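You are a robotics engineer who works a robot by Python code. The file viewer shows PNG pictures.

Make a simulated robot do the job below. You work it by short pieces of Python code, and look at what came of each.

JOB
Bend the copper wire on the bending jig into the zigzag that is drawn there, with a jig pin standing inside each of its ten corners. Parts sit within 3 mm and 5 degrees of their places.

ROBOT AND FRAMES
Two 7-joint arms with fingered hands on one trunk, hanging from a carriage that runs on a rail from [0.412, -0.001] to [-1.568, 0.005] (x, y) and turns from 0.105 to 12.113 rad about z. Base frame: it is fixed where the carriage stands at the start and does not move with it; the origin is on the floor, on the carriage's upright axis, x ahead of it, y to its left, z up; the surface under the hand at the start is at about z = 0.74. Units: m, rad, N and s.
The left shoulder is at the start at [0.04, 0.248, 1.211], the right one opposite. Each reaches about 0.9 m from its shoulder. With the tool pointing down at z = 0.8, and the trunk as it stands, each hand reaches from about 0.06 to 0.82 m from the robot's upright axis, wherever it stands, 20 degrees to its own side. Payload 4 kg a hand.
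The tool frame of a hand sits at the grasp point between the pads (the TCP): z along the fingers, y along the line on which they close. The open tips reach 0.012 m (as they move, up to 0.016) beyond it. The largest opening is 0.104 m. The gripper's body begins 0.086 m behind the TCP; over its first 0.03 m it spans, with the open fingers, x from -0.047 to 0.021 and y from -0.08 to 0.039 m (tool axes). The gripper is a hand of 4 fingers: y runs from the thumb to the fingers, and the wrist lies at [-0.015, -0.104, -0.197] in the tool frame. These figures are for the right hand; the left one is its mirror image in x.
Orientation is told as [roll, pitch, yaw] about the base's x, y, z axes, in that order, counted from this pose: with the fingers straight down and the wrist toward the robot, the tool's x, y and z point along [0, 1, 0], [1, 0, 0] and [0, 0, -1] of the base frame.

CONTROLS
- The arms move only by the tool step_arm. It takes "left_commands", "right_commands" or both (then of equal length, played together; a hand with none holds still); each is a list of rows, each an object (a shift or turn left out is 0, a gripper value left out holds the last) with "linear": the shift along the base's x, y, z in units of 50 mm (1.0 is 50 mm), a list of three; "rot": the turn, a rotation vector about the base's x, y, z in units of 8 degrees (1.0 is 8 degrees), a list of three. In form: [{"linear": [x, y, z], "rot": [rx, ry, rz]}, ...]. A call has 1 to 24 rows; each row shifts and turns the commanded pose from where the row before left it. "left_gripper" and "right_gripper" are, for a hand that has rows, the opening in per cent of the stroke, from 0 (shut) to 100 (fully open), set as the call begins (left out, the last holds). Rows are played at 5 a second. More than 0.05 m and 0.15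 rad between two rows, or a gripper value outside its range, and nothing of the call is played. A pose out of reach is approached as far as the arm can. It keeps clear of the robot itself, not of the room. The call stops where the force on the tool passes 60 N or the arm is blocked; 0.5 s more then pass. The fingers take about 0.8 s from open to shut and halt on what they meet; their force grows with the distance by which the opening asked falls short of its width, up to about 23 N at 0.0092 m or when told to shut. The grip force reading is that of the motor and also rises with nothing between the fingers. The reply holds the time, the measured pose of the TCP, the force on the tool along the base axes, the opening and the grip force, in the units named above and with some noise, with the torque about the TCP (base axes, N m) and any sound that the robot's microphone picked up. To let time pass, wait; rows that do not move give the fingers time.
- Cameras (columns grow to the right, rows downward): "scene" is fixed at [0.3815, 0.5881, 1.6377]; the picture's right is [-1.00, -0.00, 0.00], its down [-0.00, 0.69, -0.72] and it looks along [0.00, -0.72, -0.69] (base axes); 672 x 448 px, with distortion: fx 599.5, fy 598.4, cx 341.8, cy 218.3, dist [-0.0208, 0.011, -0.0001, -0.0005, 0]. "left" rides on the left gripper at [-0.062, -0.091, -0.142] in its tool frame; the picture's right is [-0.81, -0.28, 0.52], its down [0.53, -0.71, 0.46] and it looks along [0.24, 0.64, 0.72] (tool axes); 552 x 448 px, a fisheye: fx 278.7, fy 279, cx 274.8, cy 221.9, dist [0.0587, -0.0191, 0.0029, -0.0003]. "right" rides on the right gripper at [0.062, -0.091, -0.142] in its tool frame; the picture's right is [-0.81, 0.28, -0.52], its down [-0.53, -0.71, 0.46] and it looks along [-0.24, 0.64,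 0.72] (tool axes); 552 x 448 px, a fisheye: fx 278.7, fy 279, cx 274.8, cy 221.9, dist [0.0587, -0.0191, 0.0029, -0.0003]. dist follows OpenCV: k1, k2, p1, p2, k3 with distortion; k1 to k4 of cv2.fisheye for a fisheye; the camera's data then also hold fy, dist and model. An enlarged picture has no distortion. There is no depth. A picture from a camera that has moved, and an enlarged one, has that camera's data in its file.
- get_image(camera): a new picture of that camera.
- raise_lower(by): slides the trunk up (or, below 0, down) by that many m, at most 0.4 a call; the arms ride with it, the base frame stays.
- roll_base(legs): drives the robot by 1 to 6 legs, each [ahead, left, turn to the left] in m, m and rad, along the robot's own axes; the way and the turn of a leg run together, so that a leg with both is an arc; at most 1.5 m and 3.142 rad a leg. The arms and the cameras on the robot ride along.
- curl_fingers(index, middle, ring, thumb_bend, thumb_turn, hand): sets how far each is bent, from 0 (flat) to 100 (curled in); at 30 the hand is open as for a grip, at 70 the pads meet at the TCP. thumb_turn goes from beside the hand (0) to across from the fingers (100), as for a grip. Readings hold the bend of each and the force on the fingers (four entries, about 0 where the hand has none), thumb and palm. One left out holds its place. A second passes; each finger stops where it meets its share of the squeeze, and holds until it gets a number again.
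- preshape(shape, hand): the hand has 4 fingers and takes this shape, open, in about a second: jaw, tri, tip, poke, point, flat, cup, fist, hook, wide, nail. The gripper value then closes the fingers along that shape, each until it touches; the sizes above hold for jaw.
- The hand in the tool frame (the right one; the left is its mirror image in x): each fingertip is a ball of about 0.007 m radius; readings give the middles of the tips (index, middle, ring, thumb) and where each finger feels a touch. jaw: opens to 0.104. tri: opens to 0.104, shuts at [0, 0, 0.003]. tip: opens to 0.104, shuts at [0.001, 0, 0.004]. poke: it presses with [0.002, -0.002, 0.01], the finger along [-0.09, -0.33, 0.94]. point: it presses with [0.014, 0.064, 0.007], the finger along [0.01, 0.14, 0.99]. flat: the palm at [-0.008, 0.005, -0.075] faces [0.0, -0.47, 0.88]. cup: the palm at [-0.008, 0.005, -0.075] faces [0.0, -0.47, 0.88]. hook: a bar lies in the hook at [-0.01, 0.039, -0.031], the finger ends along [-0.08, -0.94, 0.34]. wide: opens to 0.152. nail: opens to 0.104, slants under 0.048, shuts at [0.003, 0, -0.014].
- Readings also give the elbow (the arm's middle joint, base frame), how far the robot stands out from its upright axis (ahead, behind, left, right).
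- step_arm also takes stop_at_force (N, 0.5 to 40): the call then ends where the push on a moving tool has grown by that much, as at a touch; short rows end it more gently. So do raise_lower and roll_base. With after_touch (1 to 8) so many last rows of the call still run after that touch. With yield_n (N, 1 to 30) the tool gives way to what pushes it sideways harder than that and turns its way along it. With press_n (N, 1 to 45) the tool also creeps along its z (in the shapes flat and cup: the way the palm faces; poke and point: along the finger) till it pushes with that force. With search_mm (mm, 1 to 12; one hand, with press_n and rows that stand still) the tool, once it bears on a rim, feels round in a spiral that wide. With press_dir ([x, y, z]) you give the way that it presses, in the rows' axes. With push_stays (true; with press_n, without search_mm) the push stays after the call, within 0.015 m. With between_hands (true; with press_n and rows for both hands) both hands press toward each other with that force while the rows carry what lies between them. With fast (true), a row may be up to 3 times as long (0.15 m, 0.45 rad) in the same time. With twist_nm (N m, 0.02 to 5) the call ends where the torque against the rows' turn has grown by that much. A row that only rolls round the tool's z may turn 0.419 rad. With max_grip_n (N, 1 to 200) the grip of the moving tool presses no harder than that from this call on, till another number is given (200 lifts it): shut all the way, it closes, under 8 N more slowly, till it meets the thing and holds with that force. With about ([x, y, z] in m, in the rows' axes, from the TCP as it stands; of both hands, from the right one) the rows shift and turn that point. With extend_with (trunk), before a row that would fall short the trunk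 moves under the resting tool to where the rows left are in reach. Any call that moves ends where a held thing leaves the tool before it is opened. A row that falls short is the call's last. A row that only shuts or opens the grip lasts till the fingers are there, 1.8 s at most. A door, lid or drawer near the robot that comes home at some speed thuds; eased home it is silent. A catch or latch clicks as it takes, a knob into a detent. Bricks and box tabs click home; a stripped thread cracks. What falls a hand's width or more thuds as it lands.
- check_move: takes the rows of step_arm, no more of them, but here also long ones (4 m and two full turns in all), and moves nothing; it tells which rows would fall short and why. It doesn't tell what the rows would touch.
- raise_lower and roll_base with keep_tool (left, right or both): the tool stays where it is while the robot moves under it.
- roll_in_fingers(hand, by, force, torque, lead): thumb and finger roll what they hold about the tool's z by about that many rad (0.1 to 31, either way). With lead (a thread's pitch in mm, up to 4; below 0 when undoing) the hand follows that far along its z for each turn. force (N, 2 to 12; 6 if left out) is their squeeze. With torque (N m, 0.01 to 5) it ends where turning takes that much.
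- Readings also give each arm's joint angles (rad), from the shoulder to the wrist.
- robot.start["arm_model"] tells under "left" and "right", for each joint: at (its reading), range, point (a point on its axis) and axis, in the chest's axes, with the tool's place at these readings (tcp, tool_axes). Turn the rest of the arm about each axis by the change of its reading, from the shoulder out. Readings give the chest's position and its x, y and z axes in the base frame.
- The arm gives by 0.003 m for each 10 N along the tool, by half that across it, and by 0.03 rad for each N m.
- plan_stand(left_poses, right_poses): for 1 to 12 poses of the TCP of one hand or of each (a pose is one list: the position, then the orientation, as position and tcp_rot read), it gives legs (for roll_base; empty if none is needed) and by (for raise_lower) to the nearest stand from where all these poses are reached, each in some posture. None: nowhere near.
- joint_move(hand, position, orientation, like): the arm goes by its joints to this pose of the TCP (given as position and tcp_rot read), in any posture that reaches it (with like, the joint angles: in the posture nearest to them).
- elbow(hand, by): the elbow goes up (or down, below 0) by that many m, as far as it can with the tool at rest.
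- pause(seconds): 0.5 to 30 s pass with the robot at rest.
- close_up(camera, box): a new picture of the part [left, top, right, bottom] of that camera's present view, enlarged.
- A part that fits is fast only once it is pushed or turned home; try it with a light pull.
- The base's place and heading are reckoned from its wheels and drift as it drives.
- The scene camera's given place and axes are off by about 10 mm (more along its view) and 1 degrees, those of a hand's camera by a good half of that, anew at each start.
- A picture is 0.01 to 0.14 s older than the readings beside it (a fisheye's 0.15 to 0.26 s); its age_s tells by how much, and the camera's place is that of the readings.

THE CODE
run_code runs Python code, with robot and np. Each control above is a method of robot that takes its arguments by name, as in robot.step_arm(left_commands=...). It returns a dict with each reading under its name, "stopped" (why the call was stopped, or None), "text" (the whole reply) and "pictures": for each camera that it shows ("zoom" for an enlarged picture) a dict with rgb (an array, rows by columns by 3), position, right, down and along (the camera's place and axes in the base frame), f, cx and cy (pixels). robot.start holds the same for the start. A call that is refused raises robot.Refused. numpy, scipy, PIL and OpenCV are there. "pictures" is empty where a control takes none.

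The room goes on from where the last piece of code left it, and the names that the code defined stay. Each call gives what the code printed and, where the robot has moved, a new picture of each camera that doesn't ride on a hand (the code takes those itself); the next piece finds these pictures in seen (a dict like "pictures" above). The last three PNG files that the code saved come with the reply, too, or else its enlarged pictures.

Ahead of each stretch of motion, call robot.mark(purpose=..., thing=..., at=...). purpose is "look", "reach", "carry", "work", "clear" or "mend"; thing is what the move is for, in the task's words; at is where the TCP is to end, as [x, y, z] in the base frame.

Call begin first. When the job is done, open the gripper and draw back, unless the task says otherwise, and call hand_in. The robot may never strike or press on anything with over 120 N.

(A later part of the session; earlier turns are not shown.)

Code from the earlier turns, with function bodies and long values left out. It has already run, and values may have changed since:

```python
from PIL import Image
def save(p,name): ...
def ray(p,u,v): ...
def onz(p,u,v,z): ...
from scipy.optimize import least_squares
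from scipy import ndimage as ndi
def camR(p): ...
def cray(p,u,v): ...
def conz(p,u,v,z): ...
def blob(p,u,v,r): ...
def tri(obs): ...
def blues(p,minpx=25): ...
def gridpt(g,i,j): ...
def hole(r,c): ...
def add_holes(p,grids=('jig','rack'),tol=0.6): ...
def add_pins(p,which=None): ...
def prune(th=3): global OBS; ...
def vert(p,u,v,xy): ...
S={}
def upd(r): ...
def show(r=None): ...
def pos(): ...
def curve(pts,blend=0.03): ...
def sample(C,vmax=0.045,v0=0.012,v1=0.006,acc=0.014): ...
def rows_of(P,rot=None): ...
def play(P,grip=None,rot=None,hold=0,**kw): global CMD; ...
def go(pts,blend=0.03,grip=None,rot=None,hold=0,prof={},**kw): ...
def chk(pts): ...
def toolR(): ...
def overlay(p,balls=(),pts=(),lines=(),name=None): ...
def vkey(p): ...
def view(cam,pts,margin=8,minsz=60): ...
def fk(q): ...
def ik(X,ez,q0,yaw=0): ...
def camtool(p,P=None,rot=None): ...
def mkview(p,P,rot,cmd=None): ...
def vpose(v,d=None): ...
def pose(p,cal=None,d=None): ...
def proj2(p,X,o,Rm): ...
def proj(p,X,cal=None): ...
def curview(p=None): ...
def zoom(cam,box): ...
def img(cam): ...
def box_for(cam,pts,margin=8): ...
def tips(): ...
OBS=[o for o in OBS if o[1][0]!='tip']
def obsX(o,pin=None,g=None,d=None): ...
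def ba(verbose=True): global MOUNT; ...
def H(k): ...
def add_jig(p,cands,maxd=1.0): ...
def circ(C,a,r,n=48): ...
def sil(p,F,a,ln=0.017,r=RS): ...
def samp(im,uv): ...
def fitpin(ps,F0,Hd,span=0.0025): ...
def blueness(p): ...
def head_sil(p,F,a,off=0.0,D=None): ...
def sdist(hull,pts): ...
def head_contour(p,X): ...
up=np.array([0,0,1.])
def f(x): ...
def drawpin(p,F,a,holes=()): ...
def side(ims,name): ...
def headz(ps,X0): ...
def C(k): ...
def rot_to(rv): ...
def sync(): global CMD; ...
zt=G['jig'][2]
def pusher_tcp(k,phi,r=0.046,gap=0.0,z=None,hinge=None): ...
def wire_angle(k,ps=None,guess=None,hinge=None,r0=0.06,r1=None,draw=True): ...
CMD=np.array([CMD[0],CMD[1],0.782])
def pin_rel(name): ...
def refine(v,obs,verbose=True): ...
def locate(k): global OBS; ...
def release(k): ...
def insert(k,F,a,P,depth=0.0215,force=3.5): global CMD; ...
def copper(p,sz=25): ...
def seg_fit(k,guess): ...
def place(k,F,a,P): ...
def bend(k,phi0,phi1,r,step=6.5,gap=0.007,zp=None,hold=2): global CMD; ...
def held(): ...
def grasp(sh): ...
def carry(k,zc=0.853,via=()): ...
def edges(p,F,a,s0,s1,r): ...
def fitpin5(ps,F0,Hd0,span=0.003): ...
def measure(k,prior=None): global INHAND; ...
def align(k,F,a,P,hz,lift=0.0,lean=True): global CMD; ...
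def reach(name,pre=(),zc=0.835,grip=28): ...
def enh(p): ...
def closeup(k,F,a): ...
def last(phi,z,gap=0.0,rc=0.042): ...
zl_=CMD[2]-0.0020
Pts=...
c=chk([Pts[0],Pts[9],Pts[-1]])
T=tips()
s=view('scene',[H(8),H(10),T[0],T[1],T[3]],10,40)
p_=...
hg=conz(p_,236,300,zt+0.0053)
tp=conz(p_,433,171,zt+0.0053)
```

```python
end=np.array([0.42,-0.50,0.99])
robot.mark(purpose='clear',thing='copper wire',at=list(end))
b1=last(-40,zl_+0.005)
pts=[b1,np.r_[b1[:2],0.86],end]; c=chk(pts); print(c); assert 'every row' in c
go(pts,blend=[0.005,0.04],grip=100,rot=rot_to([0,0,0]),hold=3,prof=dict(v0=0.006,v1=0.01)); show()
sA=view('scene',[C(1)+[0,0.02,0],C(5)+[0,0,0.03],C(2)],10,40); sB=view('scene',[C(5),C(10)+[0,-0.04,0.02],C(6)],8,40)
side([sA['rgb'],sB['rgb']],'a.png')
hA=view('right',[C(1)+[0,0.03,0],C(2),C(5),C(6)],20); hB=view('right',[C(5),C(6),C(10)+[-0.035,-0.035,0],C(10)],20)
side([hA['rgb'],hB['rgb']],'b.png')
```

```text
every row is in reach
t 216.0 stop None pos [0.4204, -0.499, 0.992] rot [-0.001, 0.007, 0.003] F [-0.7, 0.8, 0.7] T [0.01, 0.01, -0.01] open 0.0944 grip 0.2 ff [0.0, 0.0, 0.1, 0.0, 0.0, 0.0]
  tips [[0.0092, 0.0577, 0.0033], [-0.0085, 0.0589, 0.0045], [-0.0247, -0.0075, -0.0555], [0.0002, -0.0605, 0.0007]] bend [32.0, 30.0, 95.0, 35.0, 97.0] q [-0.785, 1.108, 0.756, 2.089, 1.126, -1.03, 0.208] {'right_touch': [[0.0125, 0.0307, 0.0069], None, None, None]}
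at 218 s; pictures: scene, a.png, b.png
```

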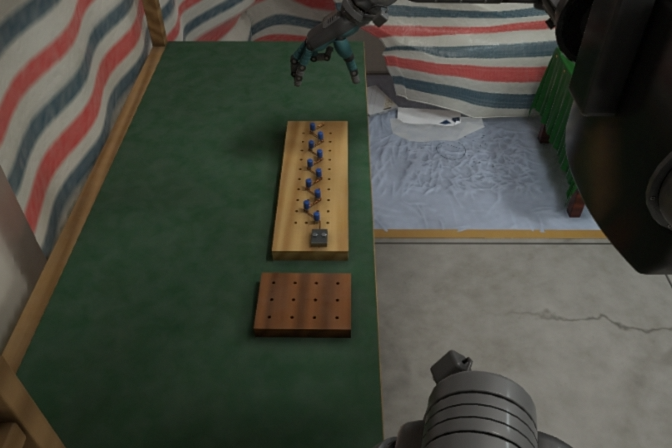

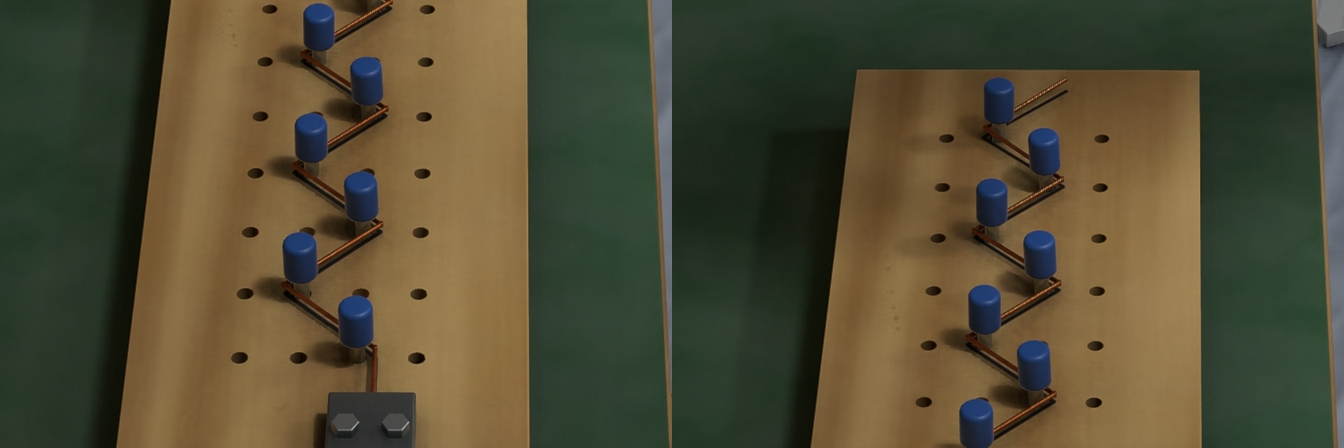

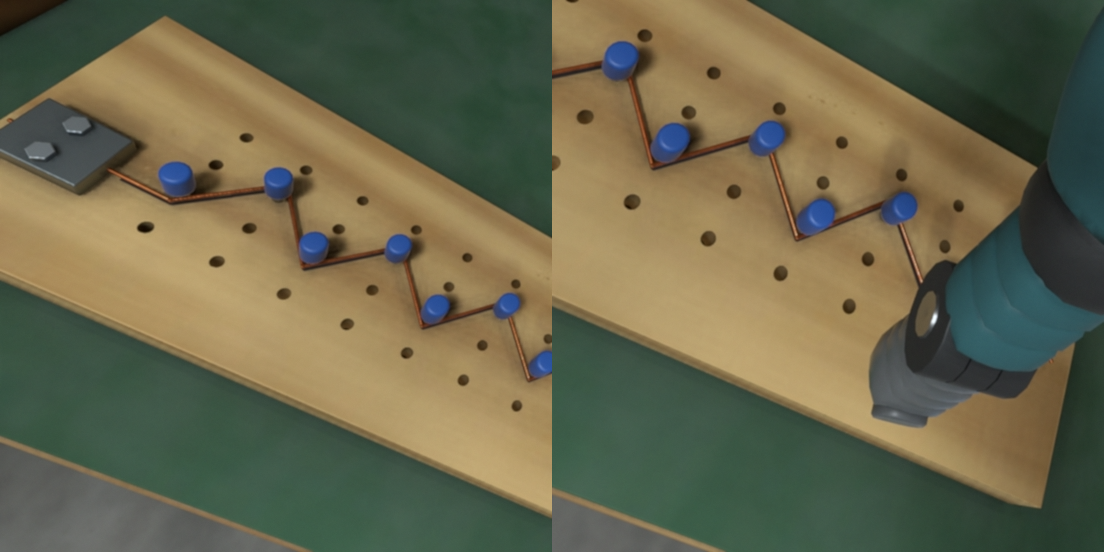

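```python
ims=[]
lines=[]
import io,contextlib
for k in range(1,11):
    buf=io.StringIO()
    with contextlib.redirect_stdout(buf): seg_fit(k,45 if k%2 else -45)
    t=buf.getvalue().split(); ang_,off_=float(t[3]),float(t[5]); ph=np.radians(ang_)
    lines.append((C(k)[:2]+off_/1000*np.array([np.cos(ph),np.sin(ph)]),np.array([np.sin(ph),-np.cos(ph)]),ang_))
    if k in (2,6,10): ims.append(np.array(Image.open('a.png')))
for k in range(1,11):
    p1,d1,a1=lines[k-1]; p0,d0,a0=lines[k-2] if k>1 else (np.array([0.4328,-0.307]),np.array([0,-1.]),0)
    t=np.linalg.solve(np.c_[d0,-d1],p1-p0); X=p0+t[0]*d0
    s_=view('scene',[H(k),H(k)+[0,0,0.03]],6,24); c=head_contour(s_,H(k)+[0,0,0.018])
    r=least_squares(lambda x:sdist(head_sil(s_,H(k)+[x[0]/1000,0,x[1]/1000-0.022],up),c)+0.5,np.zeros(2),loss='cauchy')
    print(k,'leg %.1f bend %.1f'%(a1,a1-a0),'corner off (mm)',np.round((X-C(k)[:2])*1000,1),'pin head x,z off (mm)',np.round(r.x,1))
print('tip off',np.round((X+0.05*d1-C(10)[:2]-[-0.0358,-0.0353])*1000,1))
side(ims[1:],'a.png')
```

```text
1 leg 45.2 bend 45.2 corner off (mm) [-0.4  0.9] pin head x,z off (mm) [0.4 0.3]
2 leg -46.1 bend -91.3 corner off (mm) [0.4 0.9] pin head x,z off (mm) [0.7 0.3]
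3 leg 44.5 bend 90.6 corner off (mm) [-0.2  1.8] pin head x,z off (mm) [0.8 0.1]
4 leg -45.5 bend -90.0 corner off (mm) [-0.1  1.6] pin head x,z off (mm) [-0.4 -0.1]
5 leg 44.7 bend 90.2 corner off (mm) [-0.4  2. ] pin head x,z off (mm) [0.9 0. ]
6 leg -46.1 bend -90.8 corner off (mm) [-0.2  1.9] pin head x,z off (mm) [-0.6 -0.4]
7 leg 45.3 bend 91.4 corner off (mm) [-1.   2.6] pin head x,z off (mm) [ 0.8 -0.1]
8 leg -45.6 bend -90.9 corner off (mm) [0.1 2.4] pin head x,z off (mm) [-0.6 -0.3]
9 leg 41.9 bend 87.5 corner off (mm) [-0.3  2.9] pin head x,z off (mm) [ 1.1 -0.1]
10 leg -43.2 bend -85.1 corner off (mm) [-1.3  0.4] pin head x,z off (mm) [-0.9  0.8]
tip off [ 0.3 -0.7]
at 245 s; pictures: a.png
```

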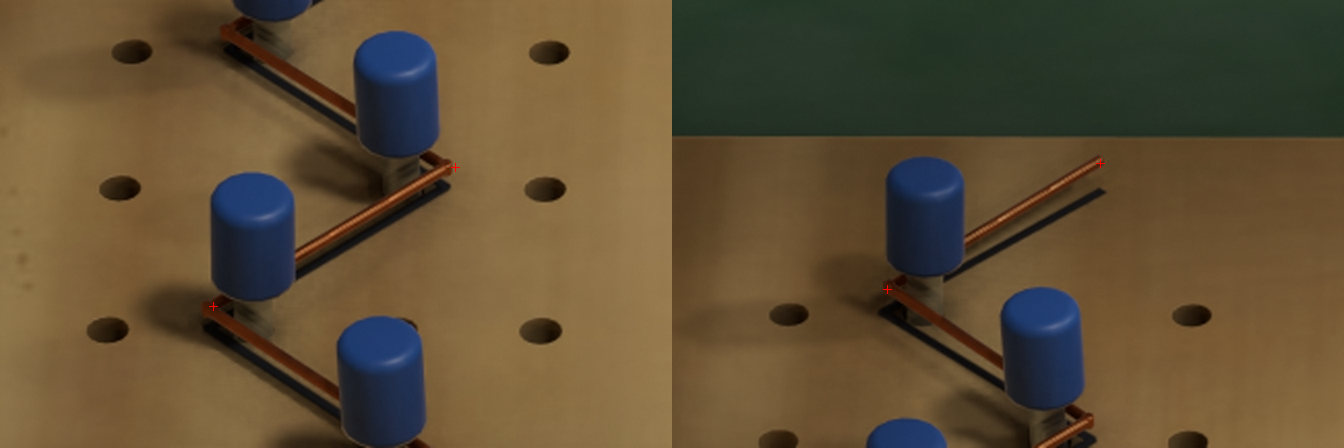

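```python
curview()
HP=[view('right',[C(i)+[0,0.012,0],C(i+1),C(i+2)+[0,-0.012,0],hole(i,4),hole(i+2,4),hole(i,1),hole(i+2,1)],8) for i in (1,3,5,7,8)]
keep=OBS; OBS=[]
for p in HP: add_jig(p,[(r_,c_) for r_ in range(1,11) for c_ in (1,4)],0.8)
obs=OBS; OBS=keep; good=refine(curview(),obs); print(np.std([proj(o[0],obsX(o))[0]-o[2] for o in good],0))
SP=[view('scene',[C(i)+[0,0.01,0],C(i+1)+[0,0,0.01],(C(i+2) if i<9 else C(10)+[-0.036,-0.036,0])+[0,0,0.012],hole(i,1),hole(i,4)],4,30) for i in (1,3,5,7,9)]
keep=OBS; OBS=[]
for p in SP: add_jig(p,[(r_,c_) for r_ in range(1,11) for c_ in (1,4)],0.8)
print('scene hole residual mm',np.mean([conz(o[0],*o[2],zt)-obsX(o) for o in OBS],0)*1000); OBS=keep
def chain(x):
    J=[np.array([x[0],x[1],x[2]])]
    for ph in x[4:]: J.append(J[-1]+x[3]*np.array([np.sin(ph),-np.cos(ph),0]))
    return np.array(J)
def centre_pts(p,J):
    a=ndi.gaussian_filter(np.asarray(p['rgb'],float),(0.6,0.6,0))+3; red=np.log(a[...,0]/a[...,1]); out=[]
    for k in range(10):
        d=J[k+1]-J[k]
        for t in np.linspace(0.1,0.9,17):
            X=J[k]+t*d; uv=proj(p,X)[0]; tv=proj(p,X+d*0.01)[0]-uv; tv/=np.linalg.norm(tv); nv=np.array([-tv[1],tv[0]])
            if not(15<uv[0]<a.shape[1]-15 and 15<uv[1]<a.shape[0]-15): continue
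            o,Rm=pose(p); pxmm=p['f']/((X-o)@Rm[:,2])/1000
            ss=np.linspace(-3.6,3.6,73)*pxmm; q=uv+ss[:,None]*nv; pr=ndi.map_coordinates(red,[q[:,1],q[:,0]],order=1,mode='nearest')
            if pr.min()<-0.25 or pr.max()<0.62: continue
            on=np.nonzero(pr>0.5)[0]; w=(ss[on[-1]]-ss[on[0]])/pxmm
            if on[0]==0 or on[-1]==72 or not 1.6<w<2.9: continue
            out.append((k,t,uv+nv*(ss[on[0]]+ss[on[-1]])/2,nv,pxmm))
    return out
x=np.r_[0.4328,-0.307,zt+0.0053,0.05,np.radians([l[2] for l in lines])]
for it in range(3):
    D=[(p,centre_pts(p,chain(x))) for p in HP+SP]
    def f(x):
        J=chain(x); r=[]
        for p,pts in D:
            if not pts: continue
            X=np.array([J[k]+t*(J[k+1]-J[k]) for k,t,_,_,_ in pts]); uv=proj(p,X)
            r.append([((u-q[2])@q[3])/q[4]/0.15 for u,q in zip(uv,pts)])
        return np.concatenate(r)
    r=least_squares(f,x,loss='soft_l1',x_scale=[1e-3]*4+[0.02]*10); x=r.x
print([len(d[1]) for d in D],'rms mm',np.std(r.fun)*0.15)
J=chain(x); print('J1',x[:2],'height',x[2]-zt,'link',x[3]); print('legs',np.round(np.degrees(x[4:]),1)); print('bends',np.round(np.diff(np.r_[0,np.degrees(x[4:])]),1))
DR=np.array([C(k) for k in range(1,11)]+[C(10)+[-0.0354,-0.0354,0]]); print(np.round((J-DR)[:,:2]*1000,1).tolist())
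side([overlay(HP[2],lines=[J]),overlay(HP[4],lines=[J])],'a.png'); side([overlay(SP[3],lines=[J]),overlay(SP[4],lines=[J])],'b.png')
```

```text
view [-0.1 -1.  -0.7 -0.2  0.4 -0.4] inliers 28 of 30
[0.1493 0.1956]
scene hole residual mm [-0.1308  0.1724  0.    ]
[13, 25, 26, 13, 0, 12, 23, 23, 24, 16] rms mm 0.06913454828785869
J1 [ 0.4331 -0.3063] height 0.004679276554659495 link 0.05001012876026534
legs [ 45.4 -45.9  44.6 -45.1  44.5 -45.1  45.4 -44.6  42.  -42. ]
bends [ 45.4 -91.3  90.6 -89.7  89.6 -89.6  90.6 -90.   86.6 -84. ]
[[-0.0, 0.4], [0.5, 0.7], [-0.2, 1.3], [-0.0, 1.2], [-0.3, 1.3], [-0.2, 1.1], [-0.4, 1.2], [0.2, 1.6], [0.3, 1.4], [-1.3, -0.3], [0.6, -2.0]]
at 251 s; pictures: a.png, b.png
```

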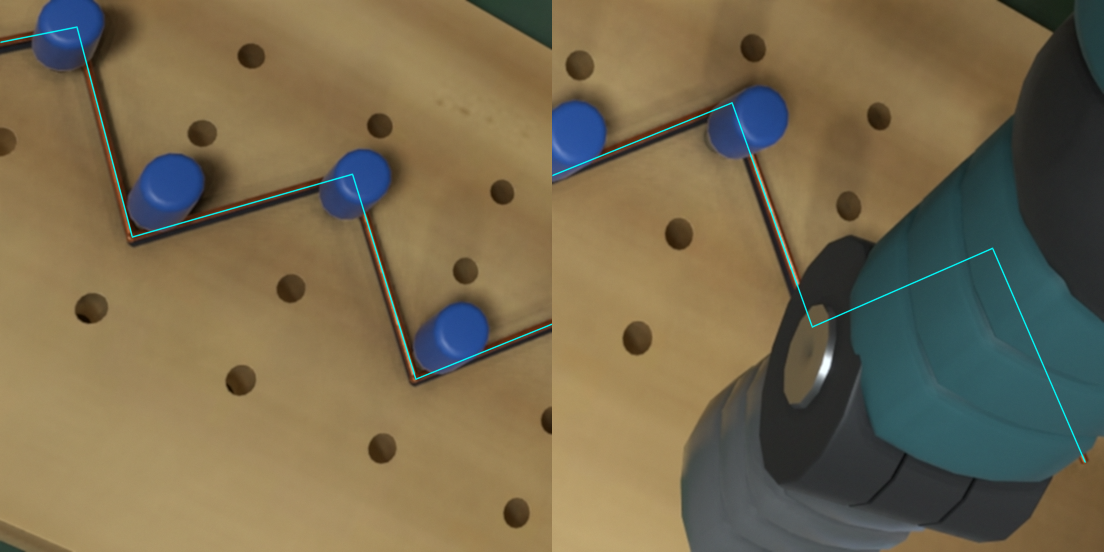

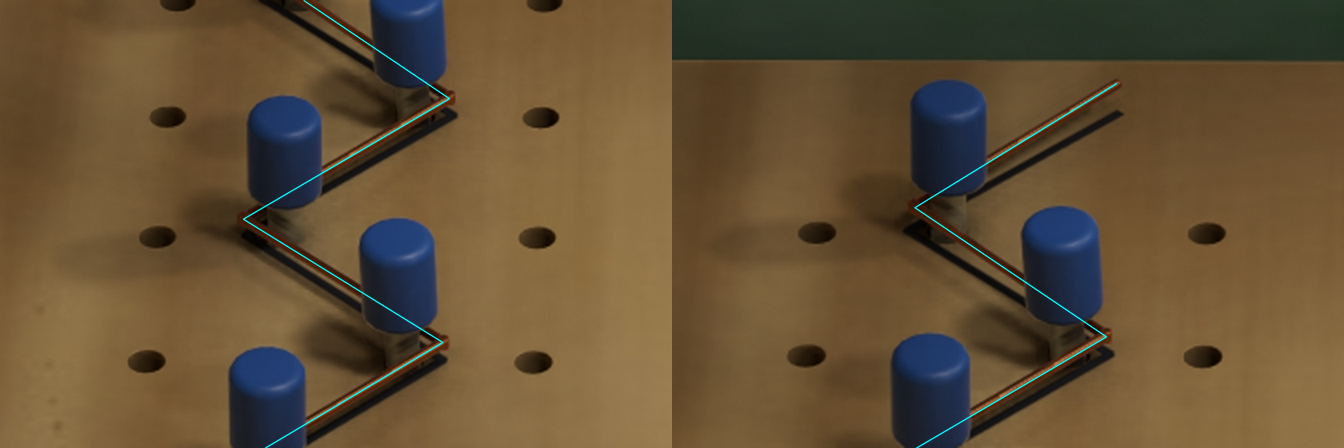

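```python
XF=x.copy()
sync()
st=last(-40,zt+0.0135,gap=0.004,rc=0.044)
robot.mark(purpose='mend',thing='copper wire',at=list(last(-50,zt+0.012,rc=0.044)))
pts=[np.r_[st[:2],0.87],st]; c=chk(pts); print(c); assert 'every row' in c
go(pts,blend=0.04,grip=50,rot=rot_to([0,0.03,0]),hold=3,prof=dict(v1=0.003)); show(); print(S.get('right_mean force'))
locate(10); P=vpose(curview())[0]; print('height',P[2]-zt,'cmd-P',CMD-P)
def tail():
    p=view('scene',[C(9)+[0,0.01,0],C(10)+[0,0,0.01],C(10)+[-0.036,-0.036,0.012],hole(9,1),hole(9,4)],4,30)
    y=XF.copy()
    for it in range(2):
        pts=[q for q in centre_pts(p,chain(y)) if q[0]>=7]
        def f(u):
            z=XF.copy(); z[-3:]=u; J=chain(z); uv=proj(p,np.array([J[k]+t*(J[k+1]-J[k]) for k,t,_,_,_ in pts]))
            return [((a_-q[2])@q[3])/q[4]/0.15 for a_,q in zip(uv,pts)]
        y[-3:]=least_squares(f,y[-3:],loss='soft_l1').x
    J=chain(y); print('legs 8-10',np.round(np.degrees(y[-3:]),1),'offsets',np.round((J-DR)[-3:,:2]*1000,1).tolist(),[sum(q[0]==k for q in pts) for k in (7,8,9)])
    overlay(p,lines=[J],name='a.png'); XF[-1]=y[-1]; return np.degrees(y[-1])
tail()
```

```text
every row is in reach
t 253.6 stop None pos [0.4146, -0.6742, 0.7844] rot [-0.004, 0.028, 0.001] F [-0.8, 0.4, -0.3] T [0.01, 0.03, 0.02] open 0.0519 grip 0.1 ff [0.1, 0.0, 0.0, 0.1, 0.1, 0.1]
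  tips [[0.0095, 0.0328, 0.0039], [-0.0087, 0.033, 0.004], [-0.0247, -0.0075, -0.0555], [0.0003, -0.0336, 0.0032]] bend [50.0, 50.0, 95.0, 50.0, 100.0] q [-0.286, 1.089, 0.086, 1.197, 1.571, -0.66, -0.63] {'right_touch': [[0.0125, 0.0307, 0.0069], None, None, None]}
[0.0, -0.26, -0.22]
view [-0.2 -0.9 -0.6 -0.1  0.   0.1] inliers 3 of 3
height 0.014263499677128144 cmd-P [ 0.0001  0.0011 -0.0008]
legs 8-10 [-44.4  41.9 -42.4] offsets [[0.4, 1.3], [-1.2, -0.5], [0.4, -2.0]] [7, 1, 10]
at 254 s; pictures: scene, a.png
```

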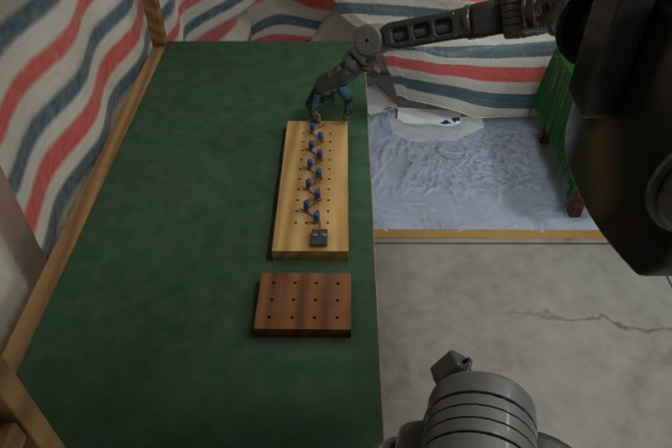

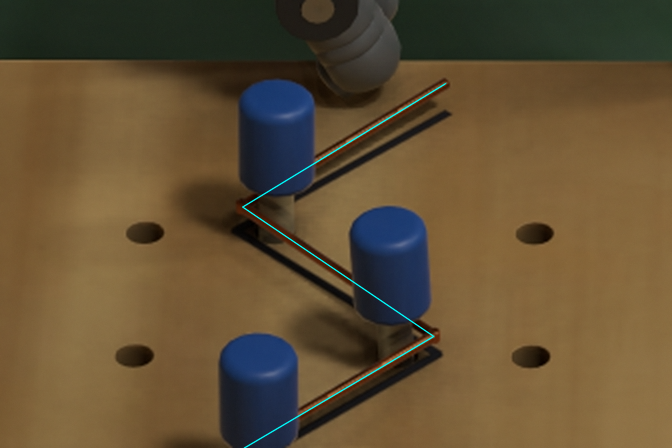

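```python
zl_=CMD[2]-0.0022
play([last(-40,zl_,gap=0.001,rc=0.044)]+[last(p_,zl_,rc=0.044) for p_ in (-43,-46,-48.5,-50)],hold=2); show(); print(S.get('right_mean force'))
tail()
```

```text
t 255.3 stop None pos [0.4061, -0.6672, 0.7832] rot [-0.005, 0.024, -0.001] F [2.9, -2.0, 1.0] T [0.03, -0.09, -0.12] open 0.0531 grip 0.1 ff [3.7, 0.0, 0.1, 0.1, 0.0, 0.0]
  tips [[0.0089, 0.0334, 0.0042], [-0.0087, 0.033, 0.004], [-0.0247, -0.0075, -0.0555], [0.0003, -0.0336, 0.0032]] bend [49.0, 50.0, 95.0, 50.0, 100.0] q [-0.368, 1.094, 0.129, 1.253, 1.566, -0.63, -0.597] {'right_touch': [[0.0121, 0.0308, 0.0071], None, None, None]}
[2.29, -2.44, 1.05]
legs 8-10 [-44.3  42.  -45.6] offsets [[0.5, 1.2], [-1.1, -0.5], [-1.5, -0.1]] [5, 2, 7]
at 255 s; pictures: scene, a.png
```

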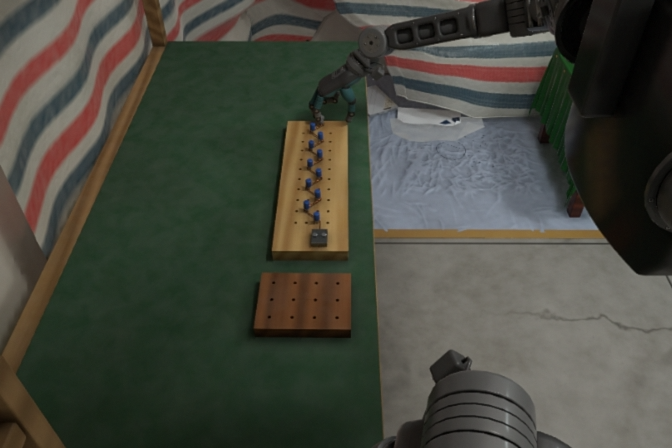

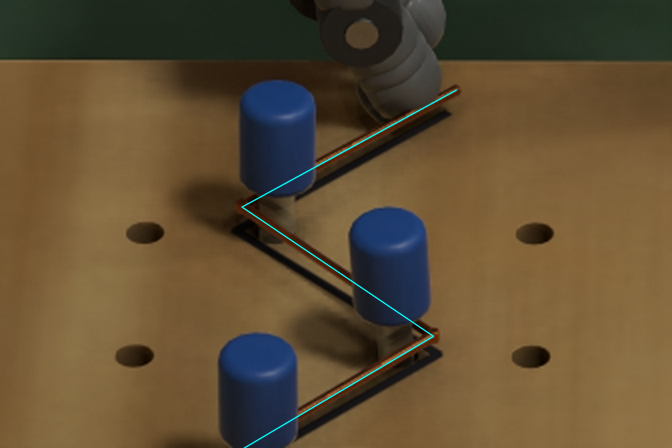

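```python
end=np.array([0.42,-0.62,0.99])
robot.mark(purpose='clear',thing='copper wire',at=list(end))
b1=last(-42,zl_+0.005,rc=0.044)
pts=[b1,np.r_[b1[:2],0.86],end]; c=chk(pts); print(c); assert 'every row' in c
go(pts,blend=[0.005,0.04],grip=100,rot=rot_to([0,0,0]),hold=4,prof=dict(v0=0.006,v1=0.008)); show()
HP=[view('right',[C(i)+[0,0.012,0],C(i+1),C(min(i+2,10))+[0,-0.012 if i<9 else -0.045,0],hole(i,4),hole(min(i+2,10),4),hole(i,1),hole(min(i+2,10),1)],8) for i in (3,5,7,9)]
keep=OBS; OBS=[]
for p in HP: add_jig(p,[(r_,c_) for r_ in range(1,11) for c_ in (1,4)],0.8)
obs=OBS; OBS=keep; good=refine(curview(),obs)
SP=[view('scene',[C(i)+[0,0.01,0],C(i+1)+[0,0,0.01],(C(i+2) if i<9 else C(10)+[-0.036,-0.036,0])+[0,0,0.012],hole(i,1),hole(i,4)],4,30) for i in (1,3,5,7,9)]
x=XF.copy()
for it in range(3):
    D=[(p,centre_pts(p,chain(x))) for p in HP+SP]
    def f(x):
        J=chain(x); r=[]
        for p,pts in D:
            if not pts: continue
            uv=proj(p,np.array([J[k]+t*(J[k+1]-J[k]) for k,t,_,_,_ in pts]))
            r.append([((u-q[2])@q[3])/q[4]/0.15 for u,q in zip(uv,pts)])
        return np.concatenate(r)
    r=least_squares(f,x,loss='soft_l1',x_scale=[1e-3]*4+[0.02]*10); x=r.x
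J=chain(x); print([len(d[1]) for d in D],'rms',np.std(r.fun)*0.15,'height',x[2]-zt); print('legs',np.round(np.degrees(x[4:]),1)); print('bends',np.round(np.diff(np.r_[0,np.degrees(x[4:])]),1)); print('off mm',np.round(np.linalg.norm((J-DR)[:,:2],axis=1)*1000,1))
for k in (7,8,9,10):
    print(k,'head centre over hole',headz([view('right',[H(k),H(k)+[0,0,0.03]],12,30),view('scene',[H(k),H(k)+[0,0,0.03]],6,24)],H(k)+[0,0,0.018])-H(k))
side([HP[2]['rgb'],HP[3]['rgb']],'a.png'); save(zoom('scene',[250,105,390,265]),'b.png')
```

```text
every row is in reach
t 257.9 stop None pos [0.4186, -0.619, 0.993] rot [0.003, 0.007, 0.001] F [-0.1, 0.6, 0.4] T [0.01, 0.02, -0.01] open 0.0968 grip 0.0 ff [0.0, 0.1, 0.1, 0.1, 0.1, 0.1]
  tips [[0.0096, 0.0594, 0.003], [-0.0078, 0.0588, 0.0039], [-0.0247, -0.0075, -0.0555], [-0.0003, -0.0588, 0.0021]] bend [30.0, 30.0, 95.0, 34.0, 97.0] q [-0.808, 1.145, 0.855, 1.751, 1.389, -0.99, -0.173] {'right_touch': [[0.0121, 0.0308, 0.0071], None, None, None]}
view [ 0.3 -0.5 -0.8 -1.  -0.1 -0.6] inliers 27 of 27
[23, 22, 23, 14, 13, 23, 29, 22, 18] rms 0.11378691132937618 height 0.004770573856889282
legs [ 46.2 -46.   45.  -45.1  44.4 -45.2  45.7 -44.6  42.2 -46. ]
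bends [ 46.2 -92.2  91.  -90.2  89.6 -89.6  90.9 -90.3  86.8 -88.3]
off mm [0.7 0.9 1.3 1.4 1.4 1.1 1.2 1.7 1.4 1.  1.6]
7 head centre over hole [0.0007 0.0005 0.0182]
8 head centre over hole [-0.0008  0.0007  0.0182]
9 head centre over hole [0.0011 0.0007 0.0182]
10 head centre over hole [-0.0008 -0.0011  0.018 ]
at 267 s; pictures: scene, a.png, b.png
```

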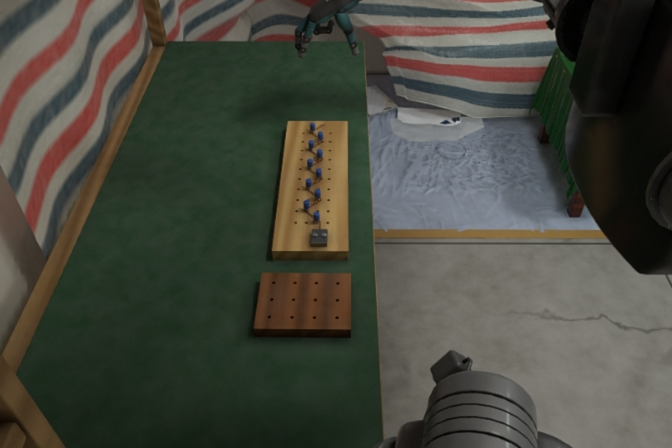

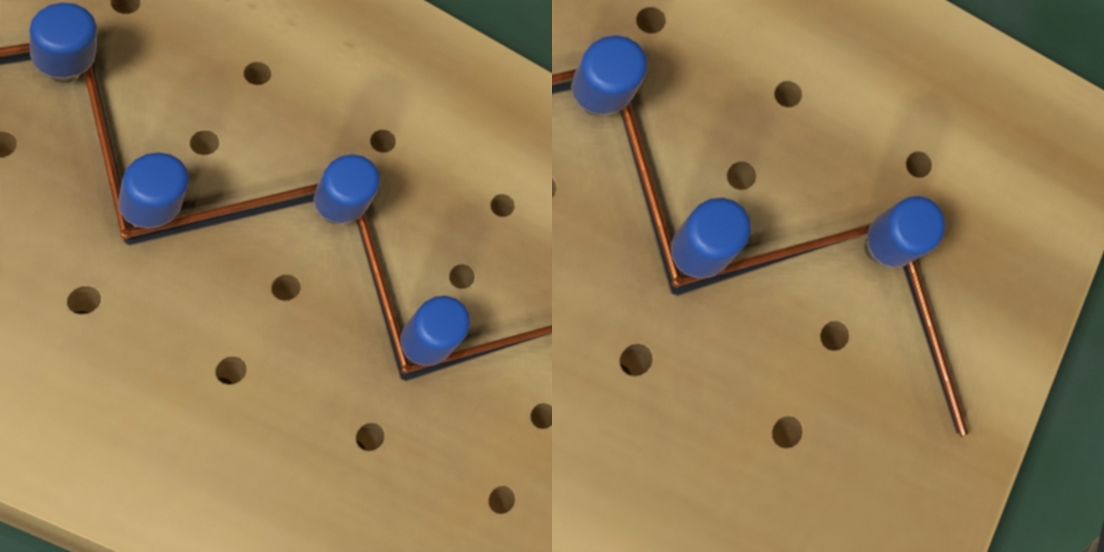

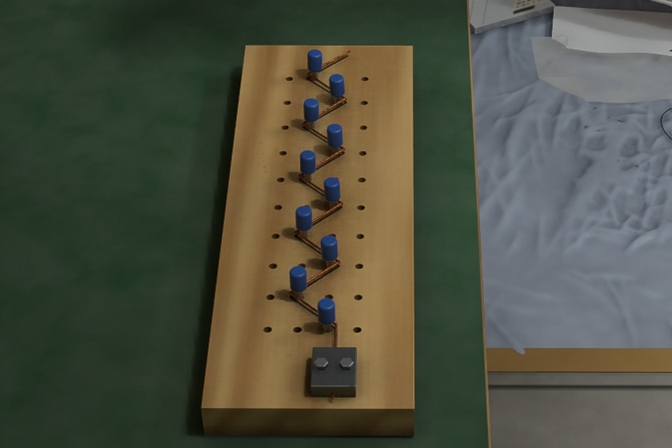

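Request:
hand_in()

```text
Handed in.
```

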